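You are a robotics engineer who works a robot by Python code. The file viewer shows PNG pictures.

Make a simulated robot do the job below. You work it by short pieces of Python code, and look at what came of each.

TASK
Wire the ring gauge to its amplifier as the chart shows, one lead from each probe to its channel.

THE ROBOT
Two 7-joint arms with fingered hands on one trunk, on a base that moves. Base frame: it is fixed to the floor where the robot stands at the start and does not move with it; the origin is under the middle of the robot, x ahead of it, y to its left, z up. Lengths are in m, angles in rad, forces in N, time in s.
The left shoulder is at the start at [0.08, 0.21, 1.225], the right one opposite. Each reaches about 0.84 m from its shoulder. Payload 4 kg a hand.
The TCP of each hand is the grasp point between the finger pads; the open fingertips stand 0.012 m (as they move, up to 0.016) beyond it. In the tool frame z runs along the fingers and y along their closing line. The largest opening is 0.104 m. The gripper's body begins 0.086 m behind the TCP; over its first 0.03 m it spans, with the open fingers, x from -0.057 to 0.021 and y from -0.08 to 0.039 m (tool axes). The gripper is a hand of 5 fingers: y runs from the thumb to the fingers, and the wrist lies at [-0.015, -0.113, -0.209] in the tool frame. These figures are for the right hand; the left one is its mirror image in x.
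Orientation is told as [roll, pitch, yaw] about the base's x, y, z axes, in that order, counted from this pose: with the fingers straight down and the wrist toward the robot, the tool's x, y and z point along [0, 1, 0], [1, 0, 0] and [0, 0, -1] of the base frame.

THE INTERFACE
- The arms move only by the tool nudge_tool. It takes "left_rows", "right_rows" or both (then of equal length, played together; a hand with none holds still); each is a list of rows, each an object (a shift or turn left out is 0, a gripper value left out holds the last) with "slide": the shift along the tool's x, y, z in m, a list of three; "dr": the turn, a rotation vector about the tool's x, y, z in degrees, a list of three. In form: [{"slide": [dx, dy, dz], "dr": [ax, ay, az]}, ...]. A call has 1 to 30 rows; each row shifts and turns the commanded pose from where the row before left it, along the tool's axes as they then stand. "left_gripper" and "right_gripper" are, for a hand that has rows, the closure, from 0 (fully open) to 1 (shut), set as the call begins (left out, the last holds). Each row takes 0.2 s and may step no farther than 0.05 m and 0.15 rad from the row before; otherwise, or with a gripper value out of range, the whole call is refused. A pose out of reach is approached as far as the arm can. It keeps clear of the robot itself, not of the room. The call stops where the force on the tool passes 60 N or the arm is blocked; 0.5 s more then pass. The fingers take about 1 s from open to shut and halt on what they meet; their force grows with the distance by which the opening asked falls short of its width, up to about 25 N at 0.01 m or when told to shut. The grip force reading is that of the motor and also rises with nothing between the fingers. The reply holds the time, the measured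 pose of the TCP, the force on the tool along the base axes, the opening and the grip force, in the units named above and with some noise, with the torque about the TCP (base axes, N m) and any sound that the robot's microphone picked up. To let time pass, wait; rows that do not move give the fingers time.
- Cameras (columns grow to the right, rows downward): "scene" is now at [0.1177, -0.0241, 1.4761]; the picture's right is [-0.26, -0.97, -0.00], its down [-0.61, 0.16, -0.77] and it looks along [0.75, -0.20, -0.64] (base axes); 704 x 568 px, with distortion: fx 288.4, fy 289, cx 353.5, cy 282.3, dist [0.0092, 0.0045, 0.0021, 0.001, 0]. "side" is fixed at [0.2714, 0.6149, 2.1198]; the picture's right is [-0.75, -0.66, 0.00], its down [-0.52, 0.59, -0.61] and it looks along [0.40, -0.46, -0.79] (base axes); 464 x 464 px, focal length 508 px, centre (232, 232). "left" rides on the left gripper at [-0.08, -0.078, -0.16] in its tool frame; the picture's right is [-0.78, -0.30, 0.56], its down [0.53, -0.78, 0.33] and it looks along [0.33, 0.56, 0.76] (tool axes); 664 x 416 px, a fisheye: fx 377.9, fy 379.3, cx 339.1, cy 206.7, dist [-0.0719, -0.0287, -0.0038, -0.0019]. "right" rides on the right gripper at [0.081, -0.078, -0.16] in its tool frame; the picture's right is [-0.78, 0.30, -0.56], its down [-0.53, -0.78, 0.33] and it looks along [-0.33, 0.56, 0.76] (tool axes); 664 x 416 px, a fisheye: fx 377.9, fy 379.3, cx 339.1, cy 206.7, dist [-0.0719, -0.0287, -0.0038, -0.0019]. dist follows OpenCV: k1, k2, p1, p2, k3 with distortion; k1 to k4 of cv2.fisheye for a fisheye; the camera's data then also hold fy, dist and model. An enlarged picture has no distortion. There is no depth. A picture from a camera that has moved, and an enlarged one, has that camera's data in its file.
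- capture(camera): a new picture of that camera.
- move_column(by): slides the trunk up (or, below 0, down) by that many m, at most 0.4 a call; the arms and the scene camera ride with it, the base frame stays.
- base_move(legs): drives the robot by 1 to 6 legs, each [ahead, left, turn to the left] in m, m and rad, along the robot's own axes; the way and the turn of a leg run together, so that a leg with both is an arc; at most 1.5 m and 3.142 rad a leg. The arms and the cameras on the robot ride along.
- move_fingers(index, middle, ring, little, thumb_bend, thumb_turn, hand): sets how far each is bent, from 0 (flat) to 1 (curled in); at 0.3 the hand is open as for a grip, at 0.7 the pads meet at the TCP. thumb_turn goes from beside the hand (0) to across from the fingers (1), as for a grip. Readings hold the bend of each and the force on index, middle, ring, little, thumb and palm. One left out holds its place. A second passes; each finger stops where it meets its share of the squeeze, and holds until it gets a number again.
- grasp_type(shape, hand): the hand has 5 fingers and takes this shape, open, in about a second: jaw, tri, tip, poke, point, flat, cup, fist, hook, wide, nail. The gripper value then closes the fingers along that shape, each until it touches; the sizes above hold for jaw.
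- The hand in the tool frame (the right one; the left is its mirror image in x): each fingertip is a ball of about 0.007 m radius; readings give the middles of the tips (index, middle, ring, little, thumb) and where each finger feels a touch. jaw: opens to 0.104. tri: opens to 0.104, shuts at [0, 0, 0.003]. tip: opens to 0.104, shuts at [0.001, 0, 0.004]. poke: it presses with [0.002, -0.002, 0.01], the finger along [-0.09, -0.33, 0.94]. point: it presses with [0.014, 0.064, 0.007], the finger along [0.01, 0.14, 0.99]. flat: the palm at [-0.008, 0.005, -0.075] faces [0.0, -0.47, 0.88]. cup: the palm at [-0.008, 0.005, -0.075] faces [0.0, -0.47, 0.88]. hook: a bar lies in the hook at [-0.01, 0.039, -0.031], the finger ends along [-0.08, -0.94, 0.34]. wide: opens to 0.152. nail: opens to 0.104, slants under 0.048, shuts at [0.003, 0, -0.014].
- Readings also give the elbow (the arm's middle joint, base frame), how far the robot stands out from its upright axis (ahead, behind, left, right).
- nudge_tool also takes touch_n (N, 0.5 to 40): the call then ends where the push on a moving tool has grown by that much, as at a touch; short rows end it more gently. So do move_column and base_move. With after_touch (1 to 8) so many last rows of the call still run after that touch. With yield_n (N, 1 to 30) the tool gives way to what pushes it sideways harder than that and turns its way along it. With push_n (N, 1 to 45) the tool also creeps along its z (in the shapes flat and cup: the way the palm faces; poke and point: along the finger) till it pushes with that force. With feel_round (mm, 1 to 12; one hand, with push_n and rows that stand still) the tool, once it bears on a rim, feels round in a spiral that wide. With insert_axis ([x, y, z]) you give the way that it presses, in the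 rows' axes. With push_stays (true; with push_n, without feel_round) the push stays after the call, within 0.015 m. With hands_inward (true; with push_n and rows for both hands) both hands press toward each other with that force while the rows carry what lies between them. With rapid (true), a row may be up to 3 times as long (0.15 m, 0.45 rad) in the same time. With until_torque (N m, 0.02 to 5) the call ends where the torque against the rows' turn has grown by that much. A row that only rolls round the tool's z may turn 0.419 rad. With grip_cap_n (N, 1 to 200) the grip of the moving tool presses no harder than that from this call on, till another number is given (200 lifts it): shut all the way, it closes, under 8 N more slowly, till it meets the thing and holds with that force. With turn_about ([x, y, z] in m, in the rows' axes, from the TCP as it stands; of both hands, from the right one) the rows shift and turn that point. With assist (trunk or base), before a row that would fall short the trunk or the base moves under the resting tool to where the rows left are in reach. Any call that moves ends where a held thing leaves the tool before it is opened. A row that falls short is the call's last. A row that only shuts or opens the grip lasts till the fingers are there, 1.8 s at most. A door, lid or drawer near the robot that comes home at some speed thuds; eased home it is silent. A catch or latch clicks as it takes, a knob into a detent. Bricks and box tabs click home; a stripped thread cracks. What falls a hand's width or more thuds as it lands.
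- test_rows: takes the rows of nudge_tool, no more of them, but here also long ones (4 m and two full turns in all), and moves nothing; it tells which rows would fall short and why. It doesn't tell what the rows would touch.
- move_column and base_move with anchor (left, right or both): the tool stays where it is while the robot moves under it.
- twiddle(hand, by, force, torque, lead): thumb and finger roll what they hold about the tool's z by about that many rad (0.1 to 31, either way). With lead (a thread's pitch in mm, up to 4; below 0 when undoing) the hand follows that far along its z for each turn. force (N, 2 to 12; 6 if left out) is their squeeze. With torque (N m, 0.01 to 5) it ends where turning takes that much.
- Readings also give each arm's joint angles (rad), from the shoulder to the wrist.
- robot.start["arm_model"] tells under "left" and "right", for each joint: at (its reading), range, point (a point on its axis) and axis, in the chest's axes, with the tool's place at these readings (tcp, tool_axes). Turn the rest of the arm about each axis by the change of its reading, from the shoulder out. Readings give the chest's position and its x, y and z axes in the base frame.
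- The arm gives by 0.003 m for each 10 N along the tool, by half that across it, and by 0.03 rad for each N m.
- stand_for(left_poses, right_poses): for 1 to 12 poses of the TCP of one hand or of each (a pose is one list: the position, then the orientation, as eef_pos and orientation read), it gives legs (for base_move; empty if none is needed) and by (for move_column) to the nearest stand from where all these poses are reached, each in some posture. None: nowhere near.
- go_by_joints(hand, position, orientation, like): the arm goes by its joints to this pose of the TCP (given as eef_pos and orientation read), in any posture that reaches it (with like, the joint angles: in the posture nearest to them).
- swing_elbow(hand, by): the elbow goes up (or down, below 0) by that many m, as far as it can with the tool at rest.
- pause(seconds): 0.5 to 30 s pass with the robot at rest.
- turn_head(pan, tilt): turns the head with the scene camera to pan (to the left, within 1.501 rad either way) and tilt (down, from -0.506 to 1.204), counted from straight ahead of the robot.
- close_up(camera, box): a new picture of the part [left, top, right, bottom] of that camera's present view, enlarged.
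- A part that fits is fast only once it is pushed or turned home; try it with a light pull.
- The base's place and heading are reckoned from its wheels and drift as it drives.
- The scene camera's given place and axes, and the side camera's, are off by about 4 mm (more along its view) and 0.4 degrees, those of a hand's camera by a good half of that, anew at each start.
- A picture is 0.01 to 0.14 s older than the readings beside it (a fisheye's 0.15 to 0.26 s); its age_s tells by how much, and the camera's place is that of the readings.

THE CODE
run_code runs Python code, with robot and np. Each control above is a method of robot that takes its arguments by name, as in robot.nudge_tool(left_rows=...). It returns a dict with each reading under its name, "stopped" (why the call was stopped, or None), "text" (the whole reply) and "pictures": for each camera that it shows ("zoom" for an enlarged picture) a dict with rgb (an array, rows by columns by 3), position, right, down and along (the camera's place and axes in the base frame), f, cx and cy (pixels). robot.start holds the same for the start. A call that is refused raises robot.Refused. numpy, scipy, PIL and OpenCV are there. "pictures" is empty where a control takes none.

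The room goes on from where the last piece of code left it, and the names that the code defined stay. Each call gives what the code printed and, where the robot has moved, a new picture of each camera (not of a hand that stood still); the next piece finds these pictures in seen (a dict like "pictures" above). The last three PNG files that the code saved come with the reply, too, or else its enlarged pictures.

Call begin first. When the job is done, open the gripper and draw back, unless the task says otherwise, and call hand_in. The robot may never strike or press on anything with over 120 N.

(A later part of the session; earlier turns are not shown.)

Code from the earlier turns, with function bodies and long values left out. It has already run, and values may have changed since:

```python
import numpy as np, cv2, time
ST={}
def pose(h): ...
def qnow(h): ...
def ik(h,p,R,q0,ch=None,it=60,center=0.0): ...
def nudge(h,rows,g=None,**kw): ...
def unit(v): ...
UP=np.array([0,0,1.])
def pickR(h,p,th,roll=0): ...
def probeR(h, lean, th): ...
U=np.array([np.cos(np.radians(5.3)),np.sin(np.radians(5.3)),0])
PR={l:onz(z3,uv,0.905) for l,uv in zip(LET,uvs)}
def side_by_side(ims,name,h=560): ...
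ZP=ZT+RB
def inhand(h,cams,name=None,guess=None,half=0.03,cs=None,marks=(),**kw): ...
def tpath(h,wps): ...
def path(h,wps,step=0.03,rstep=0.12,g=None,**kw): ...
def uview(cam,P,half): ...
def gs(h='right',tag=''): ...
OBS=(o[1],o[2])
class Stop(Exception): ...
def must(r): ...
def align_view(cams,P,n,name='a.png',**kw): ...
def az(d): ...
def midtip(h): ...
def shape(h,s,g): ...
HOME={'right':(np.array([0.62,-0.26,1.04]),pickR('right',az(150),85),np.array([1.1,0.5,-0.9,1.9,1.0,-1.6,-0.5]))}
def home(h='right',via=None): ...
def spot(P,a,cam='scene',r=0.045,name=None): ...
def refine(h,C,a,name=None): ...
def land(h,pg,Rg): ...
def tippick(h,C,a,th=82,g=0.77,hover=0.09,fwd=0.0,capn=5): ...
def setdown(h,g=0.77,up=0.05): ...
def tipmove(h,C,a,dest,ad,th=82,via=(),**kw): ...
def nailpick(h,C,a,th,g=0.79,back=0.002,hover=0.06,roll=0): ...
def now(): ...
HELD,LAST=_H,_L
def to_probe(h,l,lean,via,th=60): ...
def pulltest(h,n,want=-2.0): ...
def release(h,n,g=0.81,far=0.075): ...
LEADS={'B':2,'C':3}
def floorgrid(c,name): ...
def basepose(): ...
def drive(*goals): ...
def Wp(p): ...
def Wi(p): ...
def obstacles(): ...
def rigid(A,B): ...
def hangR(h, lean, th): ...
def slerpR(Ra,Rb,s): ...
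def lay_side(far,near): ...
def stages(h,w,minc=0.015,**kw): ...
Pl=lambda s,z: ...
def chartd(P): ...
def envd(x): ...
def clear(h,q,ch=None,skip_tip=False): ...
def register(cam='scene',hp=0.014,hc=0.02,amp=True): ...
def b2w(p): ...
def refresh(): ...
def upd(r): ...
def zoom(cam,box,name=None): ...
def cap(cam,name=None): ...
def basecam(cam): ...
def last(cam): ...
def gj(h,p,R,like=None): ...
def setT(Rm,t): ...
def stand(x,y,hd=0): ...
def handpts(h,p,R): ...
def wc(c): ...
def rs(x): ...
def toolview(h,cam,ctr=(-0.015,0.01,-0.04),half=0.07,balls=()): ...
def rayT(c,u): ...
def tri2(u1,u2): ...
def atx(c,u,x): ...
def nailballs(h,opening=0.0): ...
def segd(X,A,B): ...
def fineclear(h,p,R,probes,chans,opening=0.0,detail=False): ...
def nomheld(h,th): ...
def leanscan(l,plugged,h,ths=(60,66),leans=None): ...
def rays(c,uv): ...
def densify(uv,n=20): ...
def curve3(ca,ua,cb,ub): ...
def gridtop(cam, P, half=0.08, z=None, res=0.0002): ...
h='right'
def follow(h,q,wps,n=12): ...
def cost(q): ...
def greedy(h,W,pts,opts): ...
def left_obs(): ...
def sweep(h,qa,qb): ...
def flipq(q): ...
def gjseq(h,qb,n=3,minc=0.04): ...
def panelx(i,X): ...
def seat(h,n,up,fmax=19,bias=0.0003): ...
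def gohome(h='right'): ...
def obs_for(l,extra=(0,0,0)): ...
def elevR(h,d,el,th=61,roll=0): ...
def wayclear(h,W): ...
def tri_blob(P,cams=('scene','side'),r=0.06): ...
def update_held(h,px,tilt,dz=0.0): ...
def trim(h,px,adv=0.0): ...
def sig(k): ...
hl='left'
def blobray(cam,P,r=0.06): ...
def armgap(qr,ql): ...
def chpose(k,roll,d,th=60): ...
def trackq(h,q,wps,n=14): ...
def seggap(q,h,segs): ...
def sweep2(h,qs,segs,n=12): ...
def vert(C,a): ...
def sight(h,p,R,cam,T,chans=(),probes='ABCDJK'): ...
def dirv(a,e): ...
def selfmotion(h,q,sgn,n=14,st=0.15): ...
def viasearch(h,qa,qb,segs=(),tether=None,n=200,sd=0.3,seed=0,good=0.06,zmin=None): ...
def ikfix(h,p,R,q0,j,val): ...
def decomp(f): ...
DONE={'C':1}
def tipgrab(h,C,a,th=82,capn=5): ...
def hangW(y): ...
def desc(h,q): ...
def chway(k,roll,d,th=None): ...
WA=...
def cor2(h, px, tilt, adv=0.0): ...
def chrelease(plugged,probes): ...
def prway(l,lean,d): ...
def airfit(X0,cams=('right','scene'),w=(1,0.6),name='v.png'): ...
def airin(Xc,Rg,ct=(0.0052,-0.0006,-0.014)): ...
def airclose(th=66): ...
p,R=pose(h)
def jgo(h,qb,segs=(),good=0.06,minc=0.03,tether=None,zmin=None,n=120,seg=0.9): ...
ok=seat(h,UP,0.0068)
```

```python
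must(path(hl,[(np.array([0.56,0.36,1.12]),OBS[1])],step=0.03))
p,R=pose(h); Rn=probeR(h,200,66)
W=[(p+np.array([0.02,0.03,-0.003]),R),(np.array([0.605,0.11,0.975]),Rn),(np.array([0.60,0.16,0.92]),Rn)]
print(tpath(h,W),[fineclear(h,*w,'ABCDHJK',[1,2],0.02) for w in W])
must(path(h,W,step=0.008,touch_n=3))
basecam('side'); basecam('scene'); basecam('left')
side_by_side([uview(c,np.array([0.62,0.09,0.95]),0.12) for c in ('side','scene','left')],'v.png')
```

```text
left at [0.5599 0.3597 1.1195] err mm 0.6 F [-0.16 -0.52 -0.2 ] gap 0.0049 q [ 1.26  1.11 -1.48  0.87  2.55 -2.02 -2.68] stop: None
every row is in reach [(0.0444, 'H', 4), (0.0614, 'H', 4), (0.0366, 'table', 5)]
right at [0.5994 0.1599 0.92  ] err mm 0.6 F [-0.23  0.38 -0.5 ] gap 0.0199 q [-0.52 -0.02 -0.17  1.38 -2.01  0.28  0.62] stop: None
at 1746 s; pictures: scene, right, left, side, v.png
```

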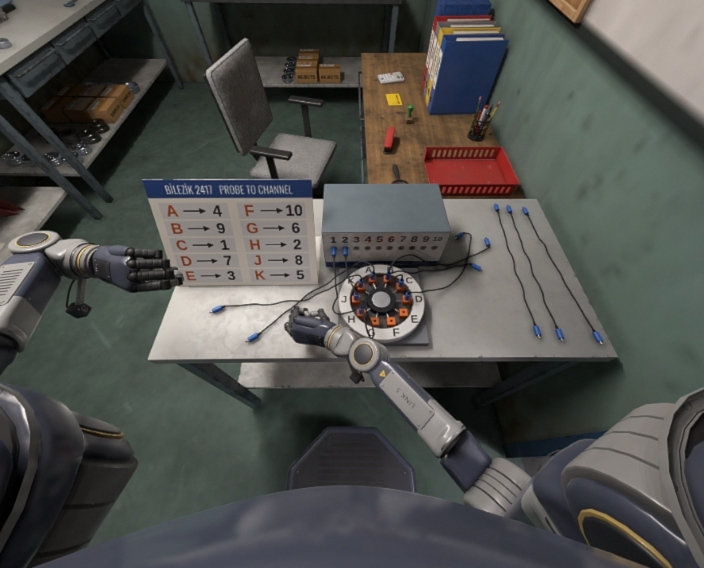

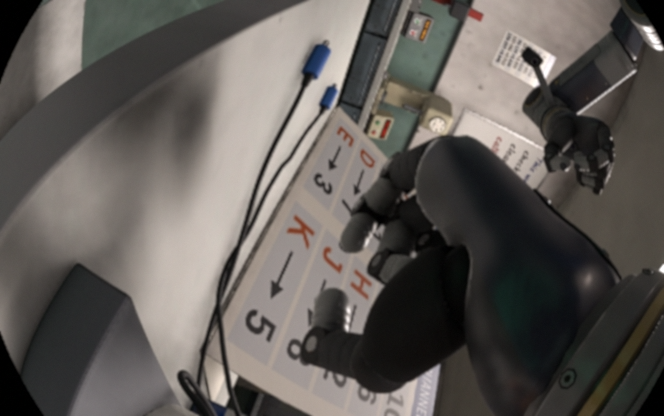

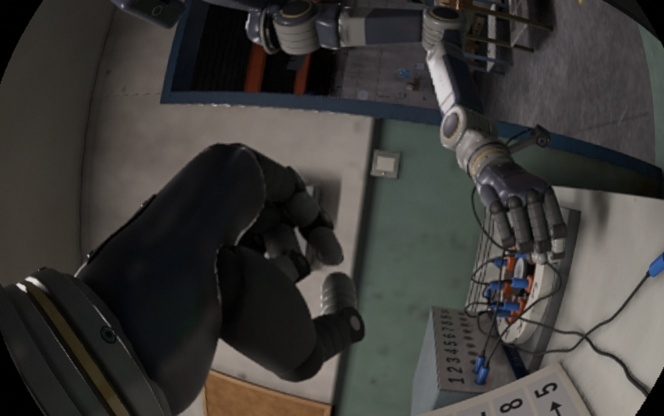

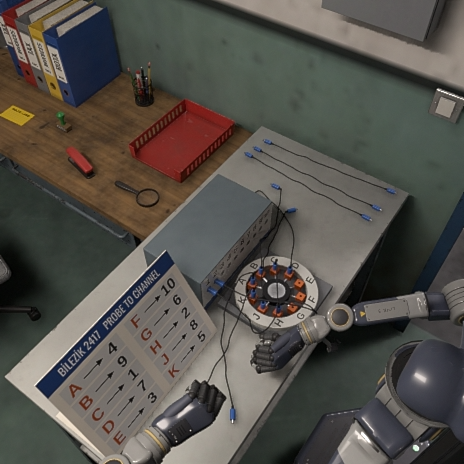

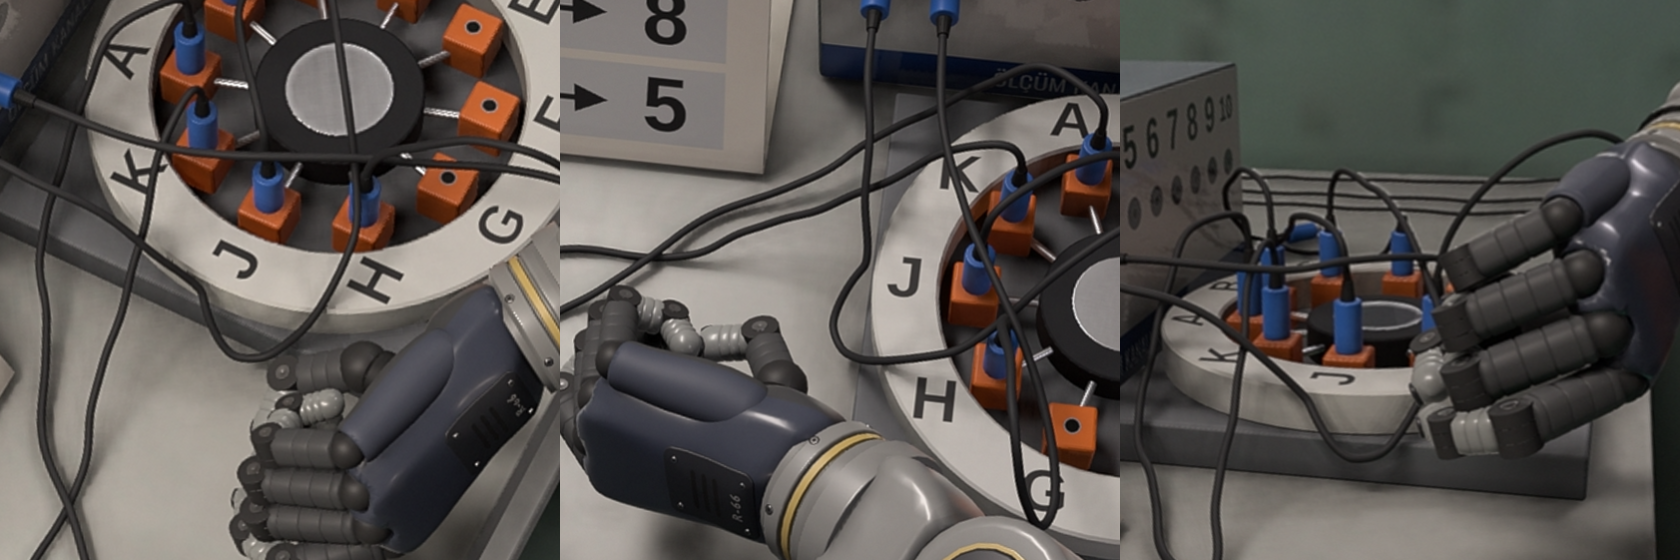

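```python
p,R=pose(h); nudge(h,[{}]*2,g=0.95)
W=[(p+np.array([0.0,0.0,0.05]),R),(np.array([0.61,0.15,1.11]),probeR(h,205,55)),(np.array([0.63,-0.13,1.11]),probeR(h,205,55)),(np.array([0.60,-0.13,0.965]),probeR(h,200,70))]
W2=[(np.array([0.595,0.0,0.955]),probeR(h,200,70)),(np.array([0.63,0.10,0.955]),probeR(h,205,70)),(np.array([0.66,0.19,0.93]),probeR(h,215,70))]
print(tpath(h,W+W2),[fineclear(h,*w,'ABCDHJK',[1,2],0.005) for w in W+W2])
```

```text
every row is in reach [(0.0857, 'table', 5), (0.2001, 'J', 4), (0.1848, 'D', 0), (0.0622, 'ring', 0), (0.0428, 'H', 0), (0.0351, 'H', 4), (-0.0027, 'ring', 5)]
at 1747 s; pictures: scene, right, side
```

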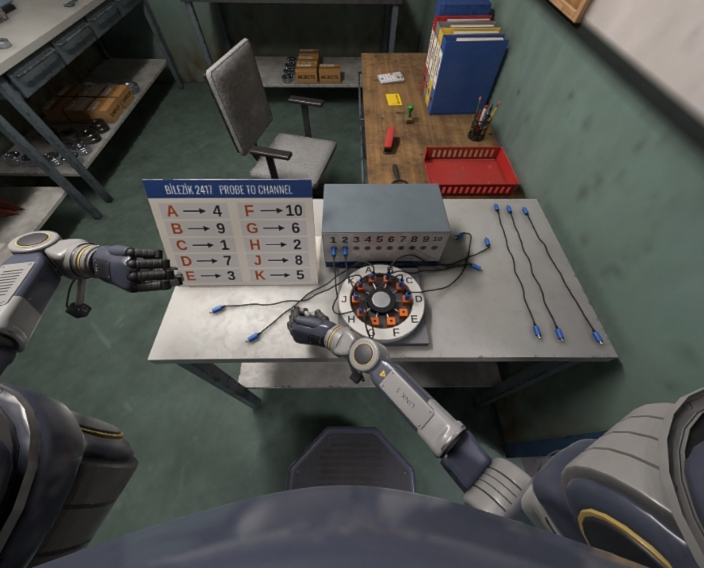

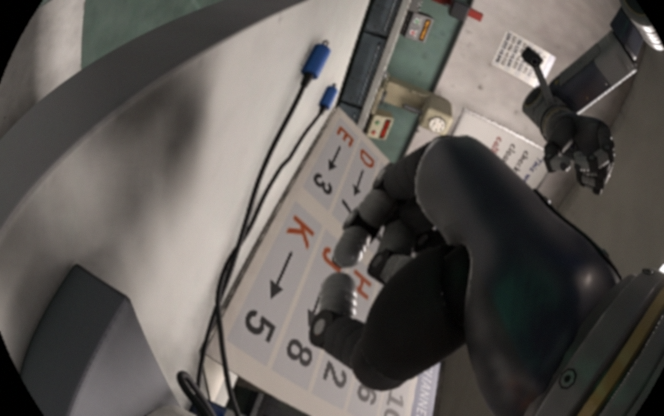

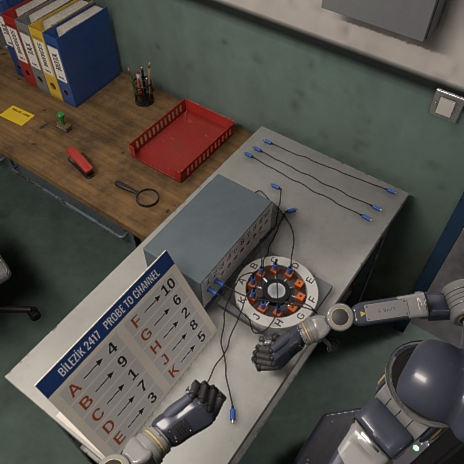

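```python
W2[2]=(np.array([0.65,0.17,0.95]),probeR(h,200,68)); print(fineclear(h,*W2[2],'ABCDHJK',[1,2],0.005),tpath(h,W+W2))
must(path(h,W,step=0.02,touch_n=4))
must(path(h,W2,step=0.01,touch_n=3))
basecam('side'); basecam('scene'); basecam('left')
side_by_side([uview(c,np.array([0.62,0.09,0.95]),0.13) for c in ('side','scene','left')],'v.png')
```

```text
(0.0537, 'ring', 5) every row is in reach
right at [ 0.6001 -0.1279  0.9683] err mm 3.9 F [ 0.91 -0.12  0.5 ] gap 0.0053 q [ 0.2  -0.23  0.28  1.66 -1.77  1.4   0.12] stop: None
right at [0.6238 0.083  0.954 ] err mm 91.0 F [-0.17 -1.52 -0.7 ] gap 0.0059 q [-0.04 -0.11 -0.26  1.52 -1.84  0.7   0.3 ] stop: stopped in row 24 (right hand): the force on the tool changed by as much as was asked; the commanded pose now lies on the row's line, as far along as the tool got
Traceback (most recent call last):
  File "code300", line 3, in <module>
    must(path(h,W2,step=0.01,touch_n=3))
    ~~~~^^^^^^^^^^^^^^^^^^^^^^^^^^^^^^^^
Stop: stopped in row 24 (right hand): the force on the tool changed by as much as was asked; the commanded pose now lies on the row's line, as far along as the tool got
at 1782 s; pictures: scene, right, side
```

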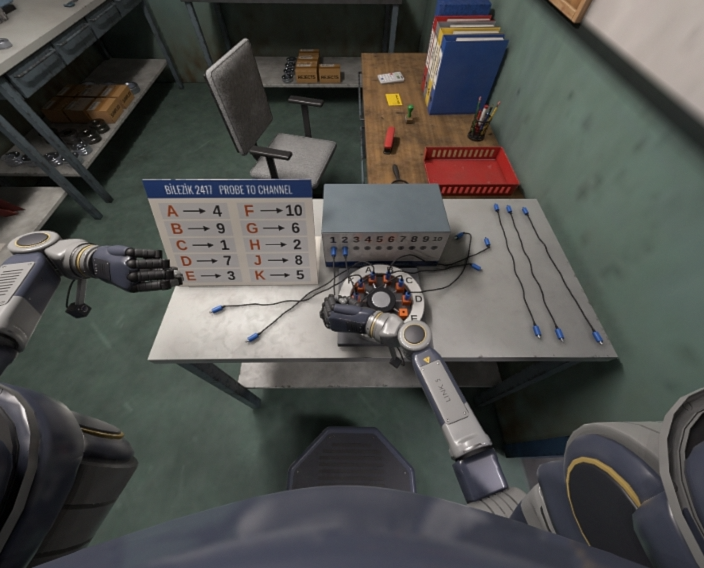

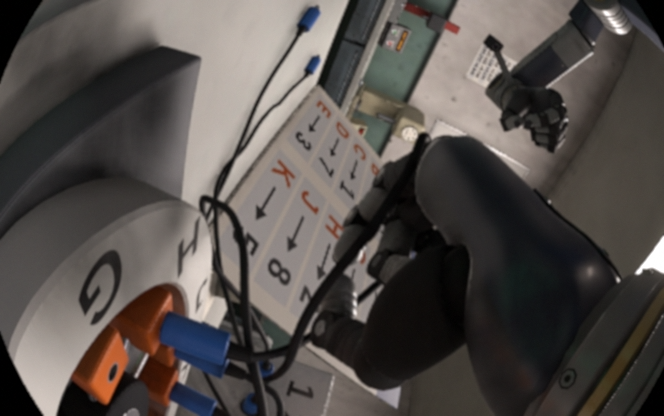

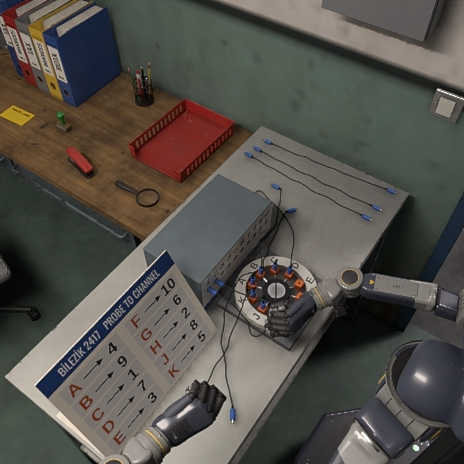

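```python
basecam('side'); basecam('scene'); basecam('left')
side_by_side([uview(c,np.array([0.62,0.08,0.97]),0.10) for c in ('side','scene','left')],'v.png')
```

```text
at 1782 s; pictures: v.png
```

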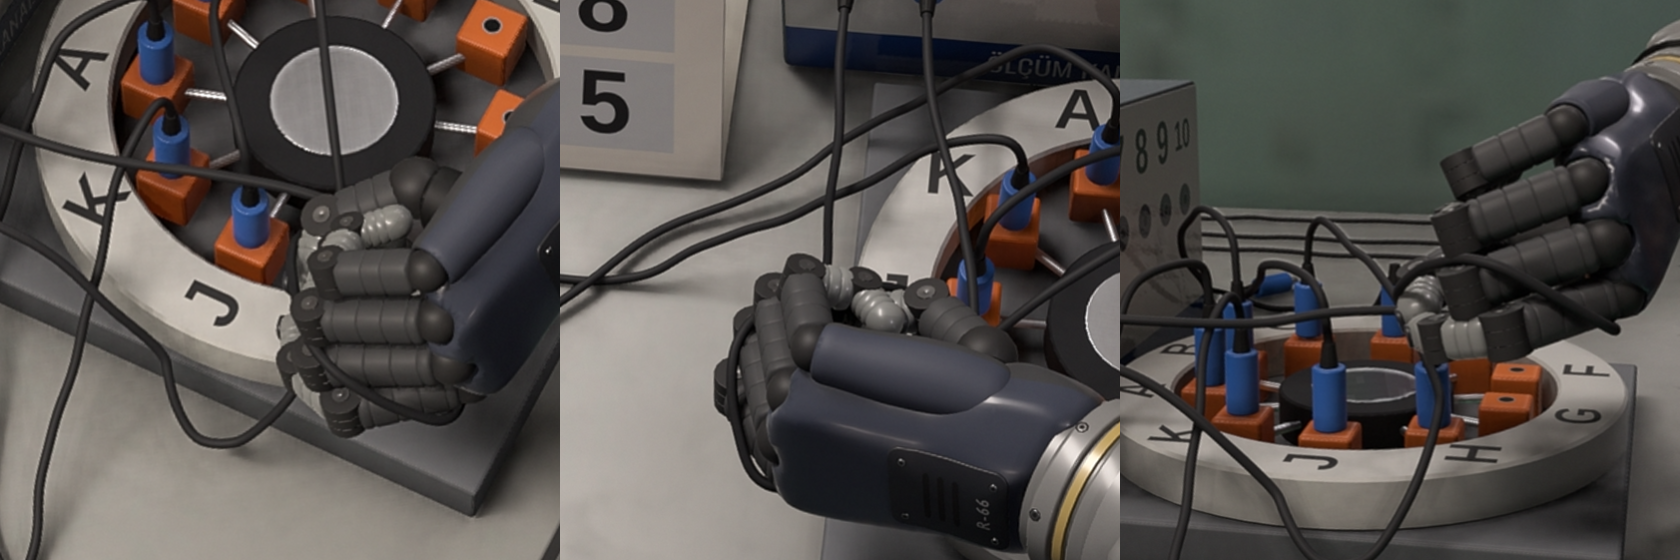

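```python
W=[(np.array([0.645,0.10,0.955]),probeR(h,200,50)),(np.array([0.665,0.125,0.945]),probeR(h,200,25))]
print(tpath(h,W),[fineclear(h,*w,'ABCDHJK',[1,2],0.005) for w in W])
must(path(h,W,step=0.008,rstep=0.05,touch_n=3)); print(clear(h,qnow(h),skip_tip=True),armgap(qnow(h),qnow(hl)))
basecam('side'); basecam('scene'); basecam('left')
side_by_side([uview(c,np.array([0.64,0.10,0.97]),0.11) for c in ('side','scene','left')],'v.png')
```

```text
every row is in reach [(0.0389, 'J', 4), (0.0522, 'J', 4)]
right at [0.6344 0.0901 0.9543] err mm 47.3 F [-1.25 -2.92 -0.4 ] gap 0.0053 q [-0.07 -0.02 -0.29  1.56 -2.16  0.74  0.76] stop: stopped in row 6 (right hand): the force on the tool changed by as much as was asked; the commanded pose now lies on the row's line, as far along as the tool got
Traceback (most recent call last):
  File "code302", line 3, in <module>
    must(path(h,W,step=0.008,rstep=0.05,touch_n=3)); print(clear(h,qnow(h),skip_tip=True),armgap(qnow(h),qnow(hl)))
    ~~~~^^^^^^^^^^^^^^^^^^^^^^^^^^^^^^^^^^^^^^^^^^^
Stop: stopped in row 6 (right hand): the force on the tool changed by as much as was asked; the commanded pose now lies on the row's line, as far along as the tool got
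at 1784 s; pictures: scene, right, side
```

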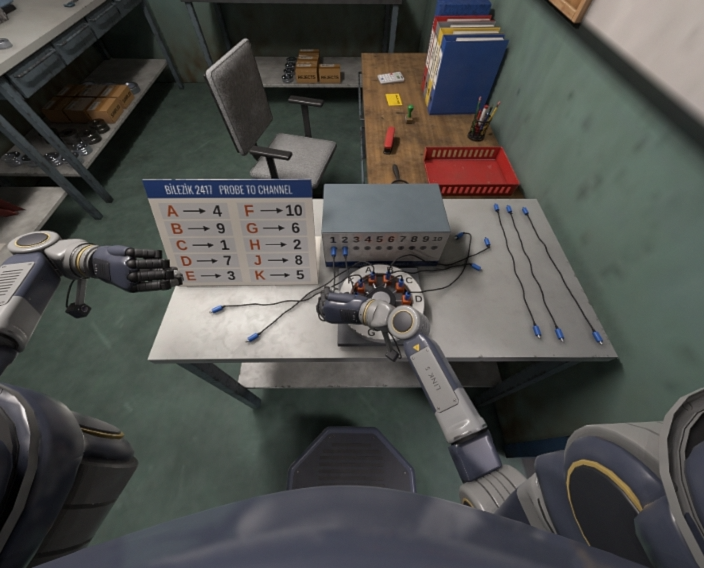

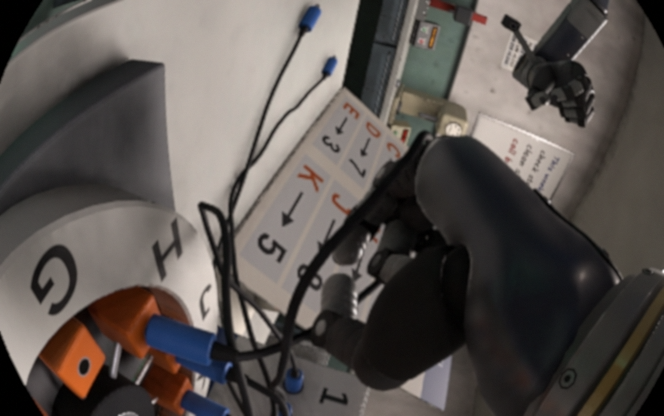

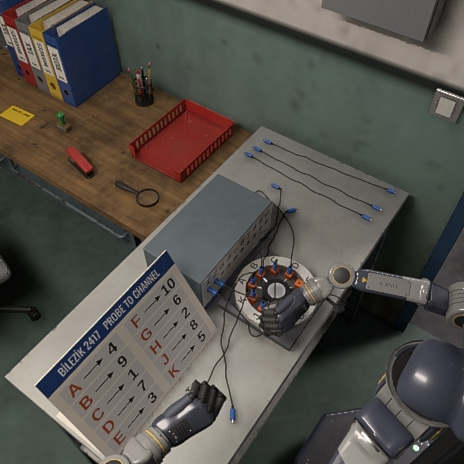

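```python
W=[(np.array([0.62,0.07,0.955]),probeR(h,203,70)),(np.array([0.585,0.0,0.957]),probeR(h,200,70)),(np.array([0.57,-0.08,0.965]),probeR(h,200,70))]
print(tpath(h,W))
path(h,W,step=0.01,rstep=0.05,touch_n=5)
basecam('side'); basecam('scene'); basecam('left')
side_by_side([uview(c,np.array([0.62,0.02,0.97]),0.12) for c in ('side','scene','left')],'v.png')
```

```text
every row is in reach
right at [ 0.5708 -0.0791  0.9647] err mm 1.2 F [ 0.23 -0.38  0.  ] gap 0.0051 q [ 0.08 -0.39  0.2   1.74 -1.71  1.18  0.09] stop: None
at 1792 s; pictures: scene, right, side, v.png
```

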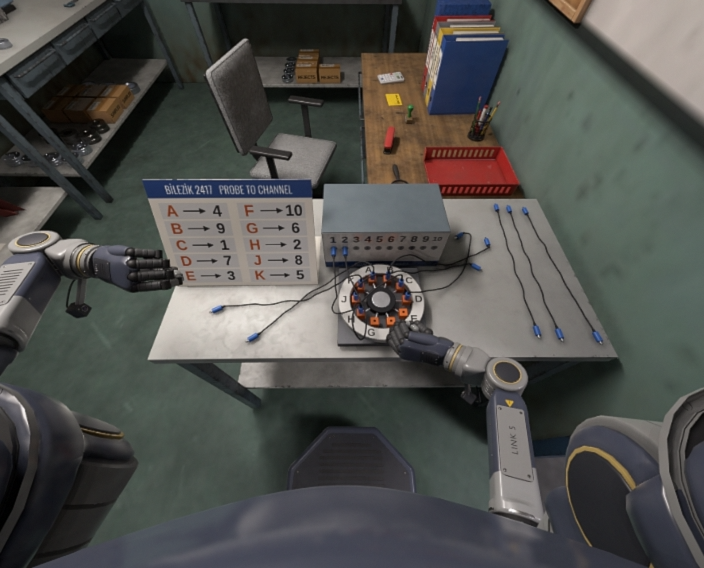

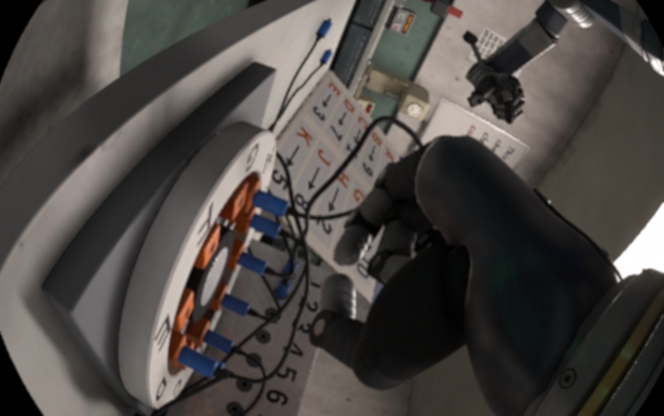

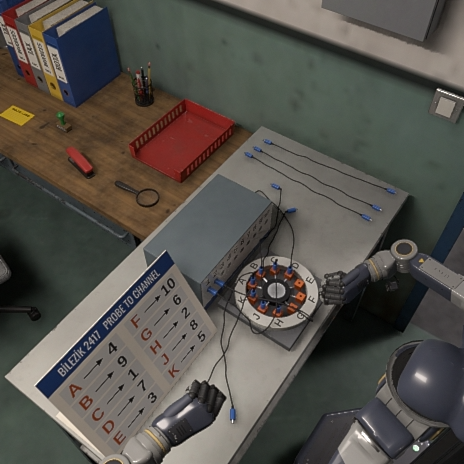

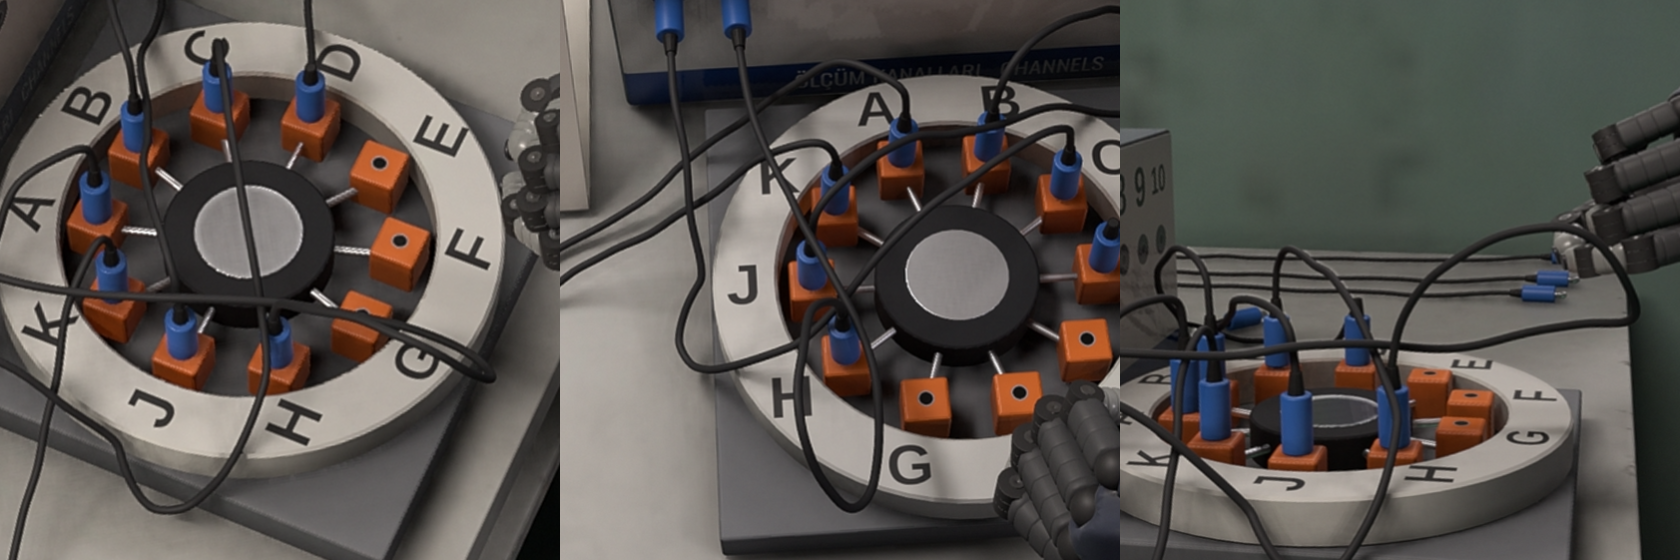

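```python
p,R=pose(h)
must(path(h,[(np.array([0.60,-0.20,1.05]),probeR(h,200,55))],step=0.025))
qh,e=ik(h,np.array([0.56,-0.265,1.04]),HOME[h][1],np.array([1.7,0.77,-1.41,1.85,1.38,-1.56,-0.9]))
jgo(h,qh)
Re=elevR(hl,255,65,90)
ql,e=ik(hl,np.array([0.55,0.30,1.16]),Re,np.array([1.1,0.55,-0.7,1.6,1.55,-1.7,0.12])); print(ql,e)
jgo(hl,ql)
shape(hl,'tip',0.4)
r=robot.base_move(legs=[[0.07,0,0]]); upd(r); print(r['stopped'],basepose())
register()
print(clear(hl,qnow(hl)))
C6,a6=spot((0.628,-0.463,ZP),az(185),'side',name='v.png')
```

```text
right at [ 0.6026 -0.2013  1.0496] err mm 2.9 F [-0.33  0.37  0.2 ] gap 0.0051 q [ 0.17  0.07  0.59  1.86 -2.01  1.91  0.63] stop: None
via [ 0.91  0.43 -0.4   1.83 -0.31  0.18 -0.13] 0.060 [((0.144, 'cab', 0), np.float64(0.432), None), ((0.123, 'cab', 0), np.float64(0.48), None)]
right gj [ 0.7067 -0.2529  1.3563] q [ 0.52  0.25  0.12  1.86 -1.18  1.05  0.27] elbow [ 0.319 -0.222  1.066] stop None
right gj [ 0.7347 -0.4039  1.4226] q [ 0.91  0.42 -0.4   1.84 -0.33  0.17 -0.11] elbow [ 0.336 -0.284  1.082] stop None
right gj [ 0.7841 -0.3833  1.2239] q [ 1.34  0.64 -0.99  1.83  0.52 -0.65 -0.44] elbow [ 0.307 -0.368  1.115] stop None
right gj [ 0.5599 -0.2657  1.0398] q [ 1.65  0.74 -1.35  1.82  1.35 -1.59 -0.89] elbow [ 0.25  -0.4    1.139] stop None
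[ 1.2107  0.5908 -0.633   1.4887  1.6676 -1.85    0.0485] 0.0001023740601786677
via [ 1.23  0.85 -1.06  1.18  2.11 -1.93 -1.32] 0.060 [((0.195, 'chart', 9), np.float64(0.507), None), ((0.213, 'chart', 9), np.float64(0.475), None)]
left gj [0.5443 0.3254 1.1148] q [ 1.26  0.98 -1.28  1.03  2.34 -1.98 -2.  ] elbow [0.273 0.464 1.194] stop None
left gj [0.5372 0.3067 1.124 ] q [ 1.25  0.86 -1.09  1.19  2.14 -1.92 -1.32] elbow [0.272 0.442 1.161] stop None
left gj [0.538  0.2964 1.1391] q [ 1.34  0.82 -1.08  1.34  2.04 -1.78 -0.68] elbow [0.248 0.429 1.148] stop None
left gj [0.5501 0.2976 1.1609] q [ 1.49  0.8  -1.15  1.5   1.96 -1.59 -0.02] elbow [0.215 0.427 1.149] stop None
None [0.2398 0.009  0.0801]
resid mm [0.3 0.2 0.1 0.3 0.1 0.2 0.1 0.2 0.3 0.3 0.2]
resid mm [0.3 0.2 0.1 0.3 0.1 0.2 0.1 0.2 0.3 0.3 0.2]
re-registered: yaw -0.07 ring shift mm [-1.  -0.3  0. ]
(0.158, 'chart', 3)
spot [ 0.6289 -0.4632  0.8575] az 183 [(168, 0.86)] others [array([ 0.626, -0.521,  0.858])]
at 1811 s; pictures: scene, right, left, side, v.png
```

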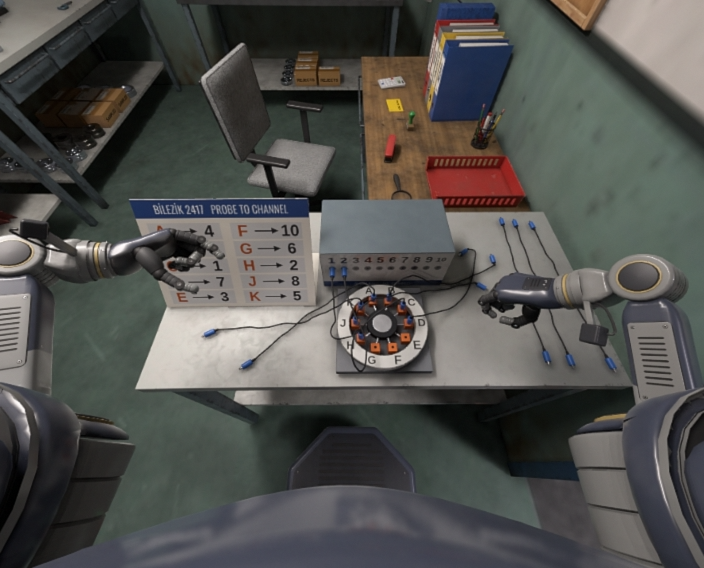

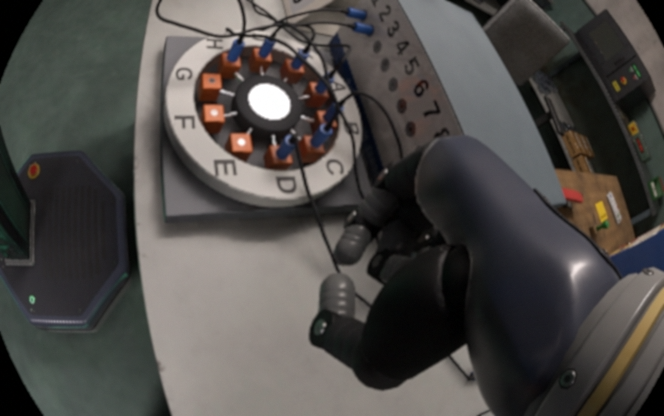

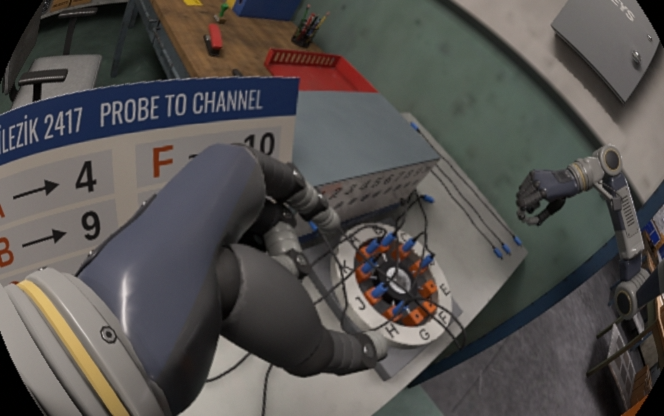

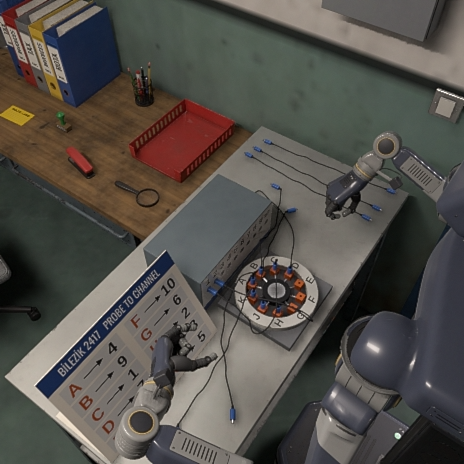

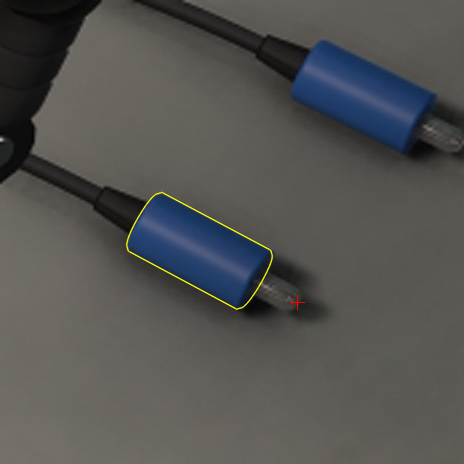

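```python
Rp=pickR(h,a6,82); t=tpath(h,[(C6+UP*0.09,Rp),(C6,Rp)]); wc_=wayclear(h,[(C6+UP*0.09,Rp),(C6,Rp)]); print(t,wc_)
if 'short' not in t and wc_[0][0]>0.04:
    Cn=tipmove(h,C6,a6,(0.606,-0.372),az(166))
    basecam('right')
    C6,a6=spot(np.r_[Cn[:2],ZP],az(166),'right',name='v.png')
```

```text
every row is in reach [(0.06, 'wall'), (0.06, 'wall')]
right at [ 0.6302 -0.4629  0.8756] err mm 1.2 F [ 0.85  0.58 -0.3 ] gap 0.0228 q [ 1.13  1.   -1.29  0.38  1.49 -1.67 -2.29] stop: None
refine [ 0.6326 -0.4624  0.8575] az 187 [(160, 0.45)] shift mm 3.8
landed tips z 0.8592 0.8600 [0.0, 0.1, 0.0, 0.0, 0.2, 0.0] touch
shut gap 0.0069 f [5.3, 0.0, 0.1, 0.1, 7.3, 0.0] tips [0.0011 0.0105 0.0039] [ 0.0007 -0.0133  0.0031] touch [[0.0019, 0.0073, 0.0056], None, None, None, [-0.0011, -0.0084, 0.0052]] 
right at [ 0.6031 -0.3726  0.8738] err mm 3.2 F [-0.09 -0.11 -1.1 ] gap 0.0079 q [ 1.54  0.74 -1.36  1.05  1.36 -1.58 -1.76] stop: None
moved gap 0.0079 f [5.8, 0.0, 0.0, 0.0, 5.8, 0.1] tips [0.0022 0.0117 0.0037] [-0.0003 -0.0118  0.0028] touch [[0.0018, 0.0066, 0.0053], None, None, None, [-0.0005, -0.0071, 0.0047]] 
spot [ 0.6031 -0.3732  0.8575] az 164 [(180, 0.41)] others []
at 1828 s; pictures: scene, right, side, v.png
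```

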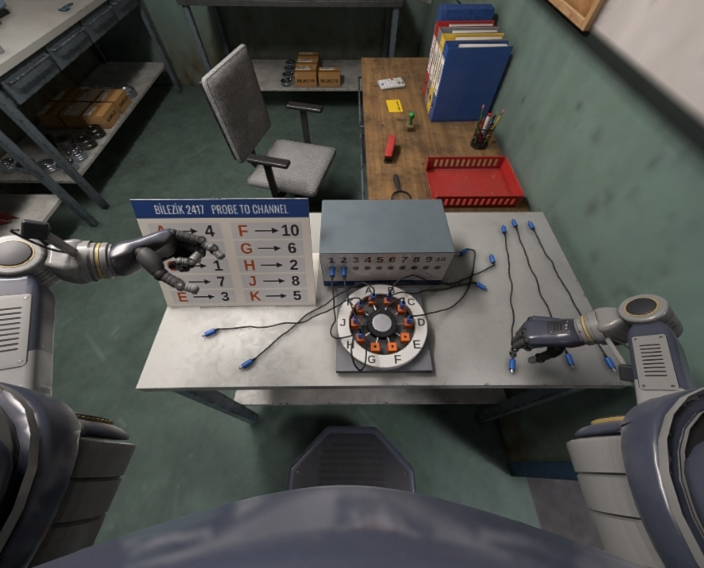

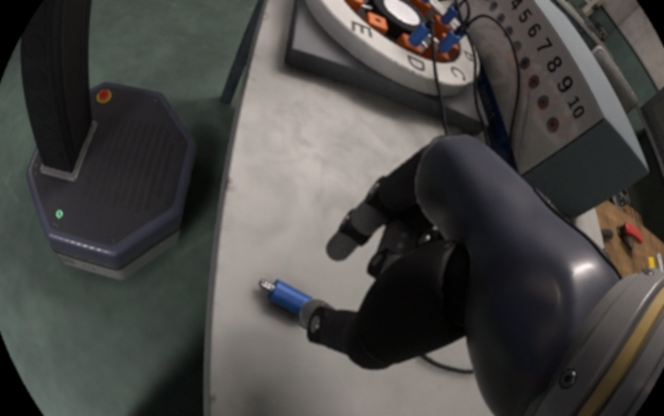

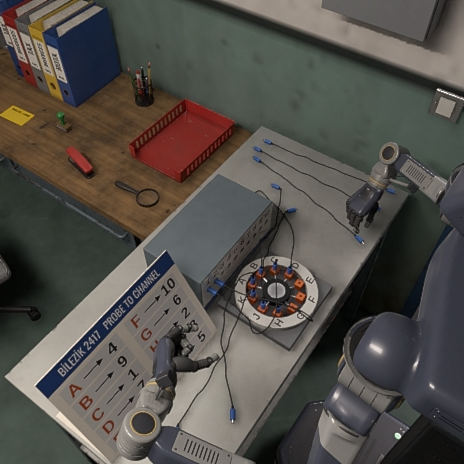

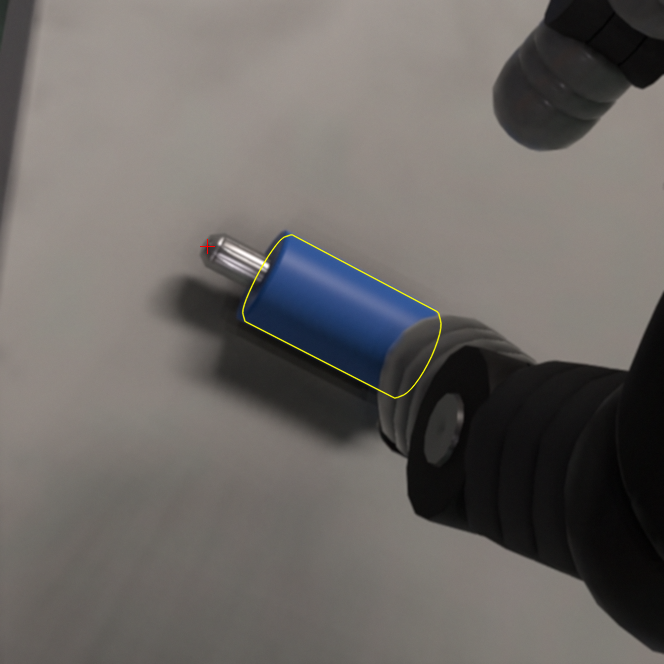

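```python
nailpick(h,C6,a6,60,back=0.003); basecam('right'); inhand(h,['right'],'v.png')
nudge(h,[{}]*4,g=1.0,grip_cap_n=14); gs(h)
if ST[h+'_finger forces'][0]<3: raise Stop('weak')
W=hangW(-0.38); print(tpath(h,W), wayclear(h,W))
stages(h,W,step=0.025,rstep=0.1); gs(h)
```

```text
right at [ 0.6017 -0.3726  0.8606] err mm 2.2 F [ 0.78  0.27 -0.1 ] gap 0.0216 q [ 1.11  0.86 -1.24  0.48  1.46 -1.72 -1.73] stop: None
refine [ 0.6019 -0.3739  0.8575] az 164 [(164, 0.75)] shift mm 1.4
landed tips z 0.8561 0.8592 [0.0, 0.3, 0.0, 0.0, 0.0, 0.0] touch
shut gap 0.0079 f [10.2, 0.0, 0.0, 0.0, 7.7, 0.0] tips [ 0.0037  0.0105 -0.0133] [ 0.0031 -0.0137 -0.0146] touch [[0.0023, 0.0079, -0.0106], None, None, None, [0.002, -0.0093, -0.0126]] 
lift gap 0.0073 f [6.0, 0.0, 0.0, 0.0, 5.9, 0.1] tips [ 0.0037  0.0105 -0.0133] [ 0.0025 -0.0142 -0.015 ] touch [[0.0027, 0.0042, -0.0125], None, None, None, [0.0025, -0.0081, -0.0122]] 
in hand [ 0.0044 -0.0027 -0.0087] [ 0.8801 -0.1032  0.4635] theta 62.2 [(102, 0.86)] offs mm [array([0., 0., 0.])]
 gap 0.0073 f [7.3, 0.0, 0.0, 0.0, 7.0, 0.0] tips [ 0.0037  0.0105 -0.0133] [ 0.0032 -0.0146 -0.015 ] touch [[0.0032, 0.0051, -0.0128], None, None, None, [0.0027, -0.0078, -0.0145]] 
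every row is in reach [(0.09, 'wall'), (0.08, 'cab'), (0.08, 'cab'), (0.09, 'cab')]
right at [ 0.66   -0.3598  0.9993] err mm 0.7 F [ 0.17  0.32 -0.5 ] gap 0.0073 q [ 1.43  0.8  -1.02  1.03  1.55 -1.7  -0.77] stop: None
   clear (0.085, 'wall', 8)
right at [ 0.7621 -0.3763  1.1715] err mm 2.9 F [-0.16 -0.52 -0.3 ] gap 0.0074 q [ 1.48  0.79 -0.8   1.4   1.6  -1.34  0.2 ] stop: None
   clear (0.068, 'cab', 8)
right at [ 0.8985 -0.3798  1.279 ] err mm 1.8 F [ 0.49  0.14 -1.  ] gap 0.0074 q [ 1.21  0.89 -0.76  1.47  1.14 -0.8   1.  ] stop: None
   clear (0.075, 'cab', 8)
right at [ 1.0291 -0.38    1.3703] err mm 0.9 F [-0.08  0.9  -1.2 ] gap 0.007 q [ 0.79  1.14 -0.6   1.11  0.56 -0.57  1.57] stop: None
   clear (0.073, 'cab', 0)
 gap 0.007 f [6.8, 0.0, 0.1, 0.0, 6.8, 0.0] tips [ 0.0035  0.009  -0.013 ] [ 0.0032 -0.0146 -0.015 ] touch [[0.0038, 0.005, -0.0124], None, None, None, [0.0033, -0.0081, -0.0143]]
at 1850 s; pictures: scene, right, side, v.png
```

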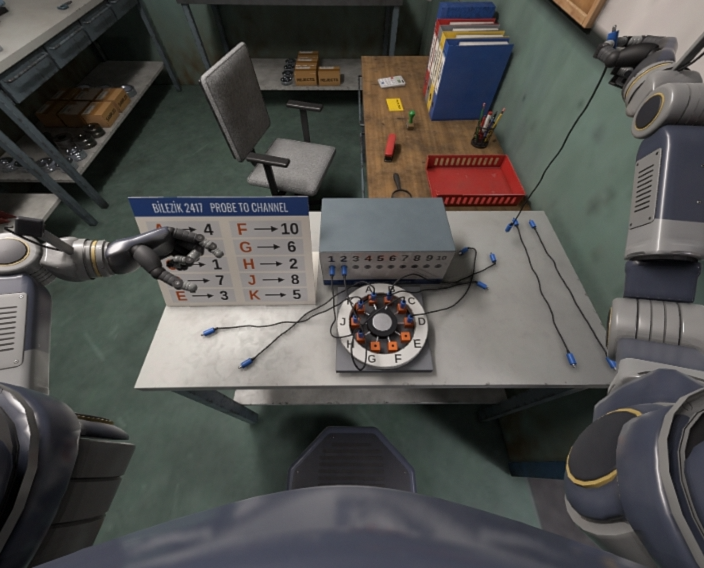

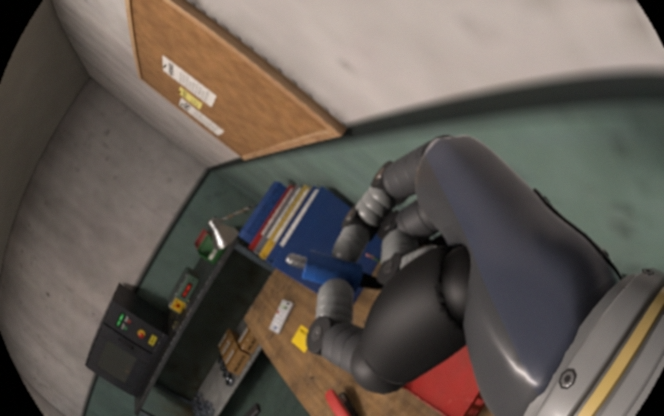

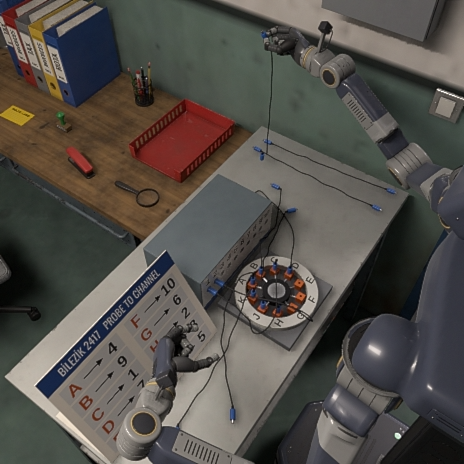

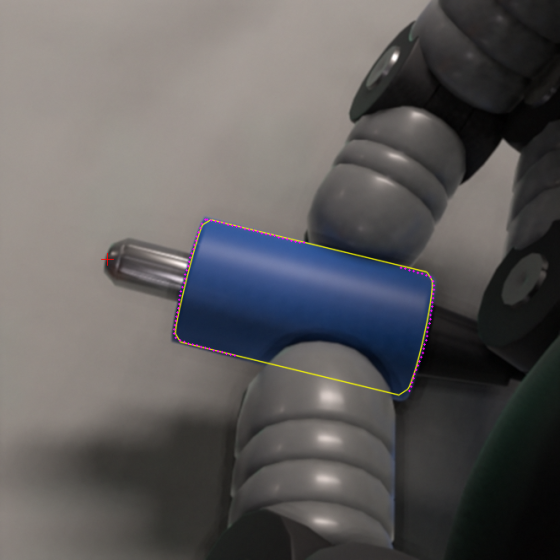

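```python
upd(robot.pause(seconds=4))
HELD[h]=(np.array([0.0055,-0.002,-0.0115]),unit(np.array([0.92,-0.08,0.39])))
for ro in (20,30,40,50): print(ro,[fineclear(h,*chway(3,ro,d),'ABCDHJK',[1,2],0.0,True)[:2] for d in (0.015,-0.0093)])
p3,R3=chway(3,33,0.015)
print(tpath(h,WA+[(np.array([0.73,-0.03,1.2]),slerpR(WA[3][1],R3,0.6)),(p3+UP*0.06-U*0.02,R3),(p3,R3),chway(3,33,-0.012)]))
stages(h,WA,step=0.02,rstep=0.08); gs(h)
upd(robot.pause(seconds=5))
p,R=pose(h)
X=tri_blob(p+np.array([0,-0.02,-0.467]),cams=('scene','side'),r=0.08); print(X-p)
```

```text
20 [[(0.008, 2, 4), (0.0084, 'K', 3)], [(0.0032, 2, 4), (0.0091, 'amp', 0)]]
30 [[(0.0061, 'K', 3), (0.0101, 'A', 1)], [(0.0074, 2, 4), (0.0091, 'amp', 0)]]
40 [[(0.0037, 'A', 1), (0.0037, 'K', 3)], [(0.0091, 'amp', 0), (0.0115, 2, 4)]]
50 [[(-0.0012, 'A', 1), (0.0013, 'K', 3)], [(0.0083, 'A', 2), (0.0091, 'amp', 0)]]
every row is in reach
right at [ 0.9708 -0.3286  1.5208] err mm 1.8 F [ 0.27  0.33 -0.1 ] gap 0.0073 q [ 0.86  1.41 -0.54  1.18  1.04 -0.86  1.39] stop: None
   clear (0.102, 'cab', 8)
right at [ 0.8016 -0.0792  1.5299] err mm 1.8 F [ 0.21 -0.08 -1.8 ] gap 0.0069 q [ 0.78  1.32 -0.55  1.72  1.33 -1.06  1.54] stop: None
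   clear (0.167, 'cab', 6)
right at [0.6436 0.1486 1.5001] err mm 2.0 F [-0.23  0.38 -0.2 ] gap 0.0069 q [ 0.36  1.4  -0.77  1.97  1.07 -1.    1.97] stop: None
   clear (0.233, 'cab', 6)
right at [0.6353 0.159  1.4287] err mm 1.7 F [-0.82  1.33  0.2 ] gap 0.0068 q [ 0.39  1.17 -0.92  2.06  0.95 -0.88  1.88] stop: None
   clear (0.255, 'cab', 6)
 gap 0.0068 f [5.5, 0.0, 0.0, 0.0, 5.5, 0.1] tips [ 0.0039  0.0102 -0.0127] [ 0.0016 -0.0122 -0.0144] touch [[0.0027, 0.006, -0.0135], None, None, None, [0.0019, -0.0083, -0.0141]] 
blob [0.6401 0.1268 0.9619] miss mm [np.float64(0.6), np.float64(0.6)]
[ 0.0047 -0.0322 -0.4671]
at 1878 s; pictures: scene, right, side, 2571_zoom.png, 2574_zoom.png
```

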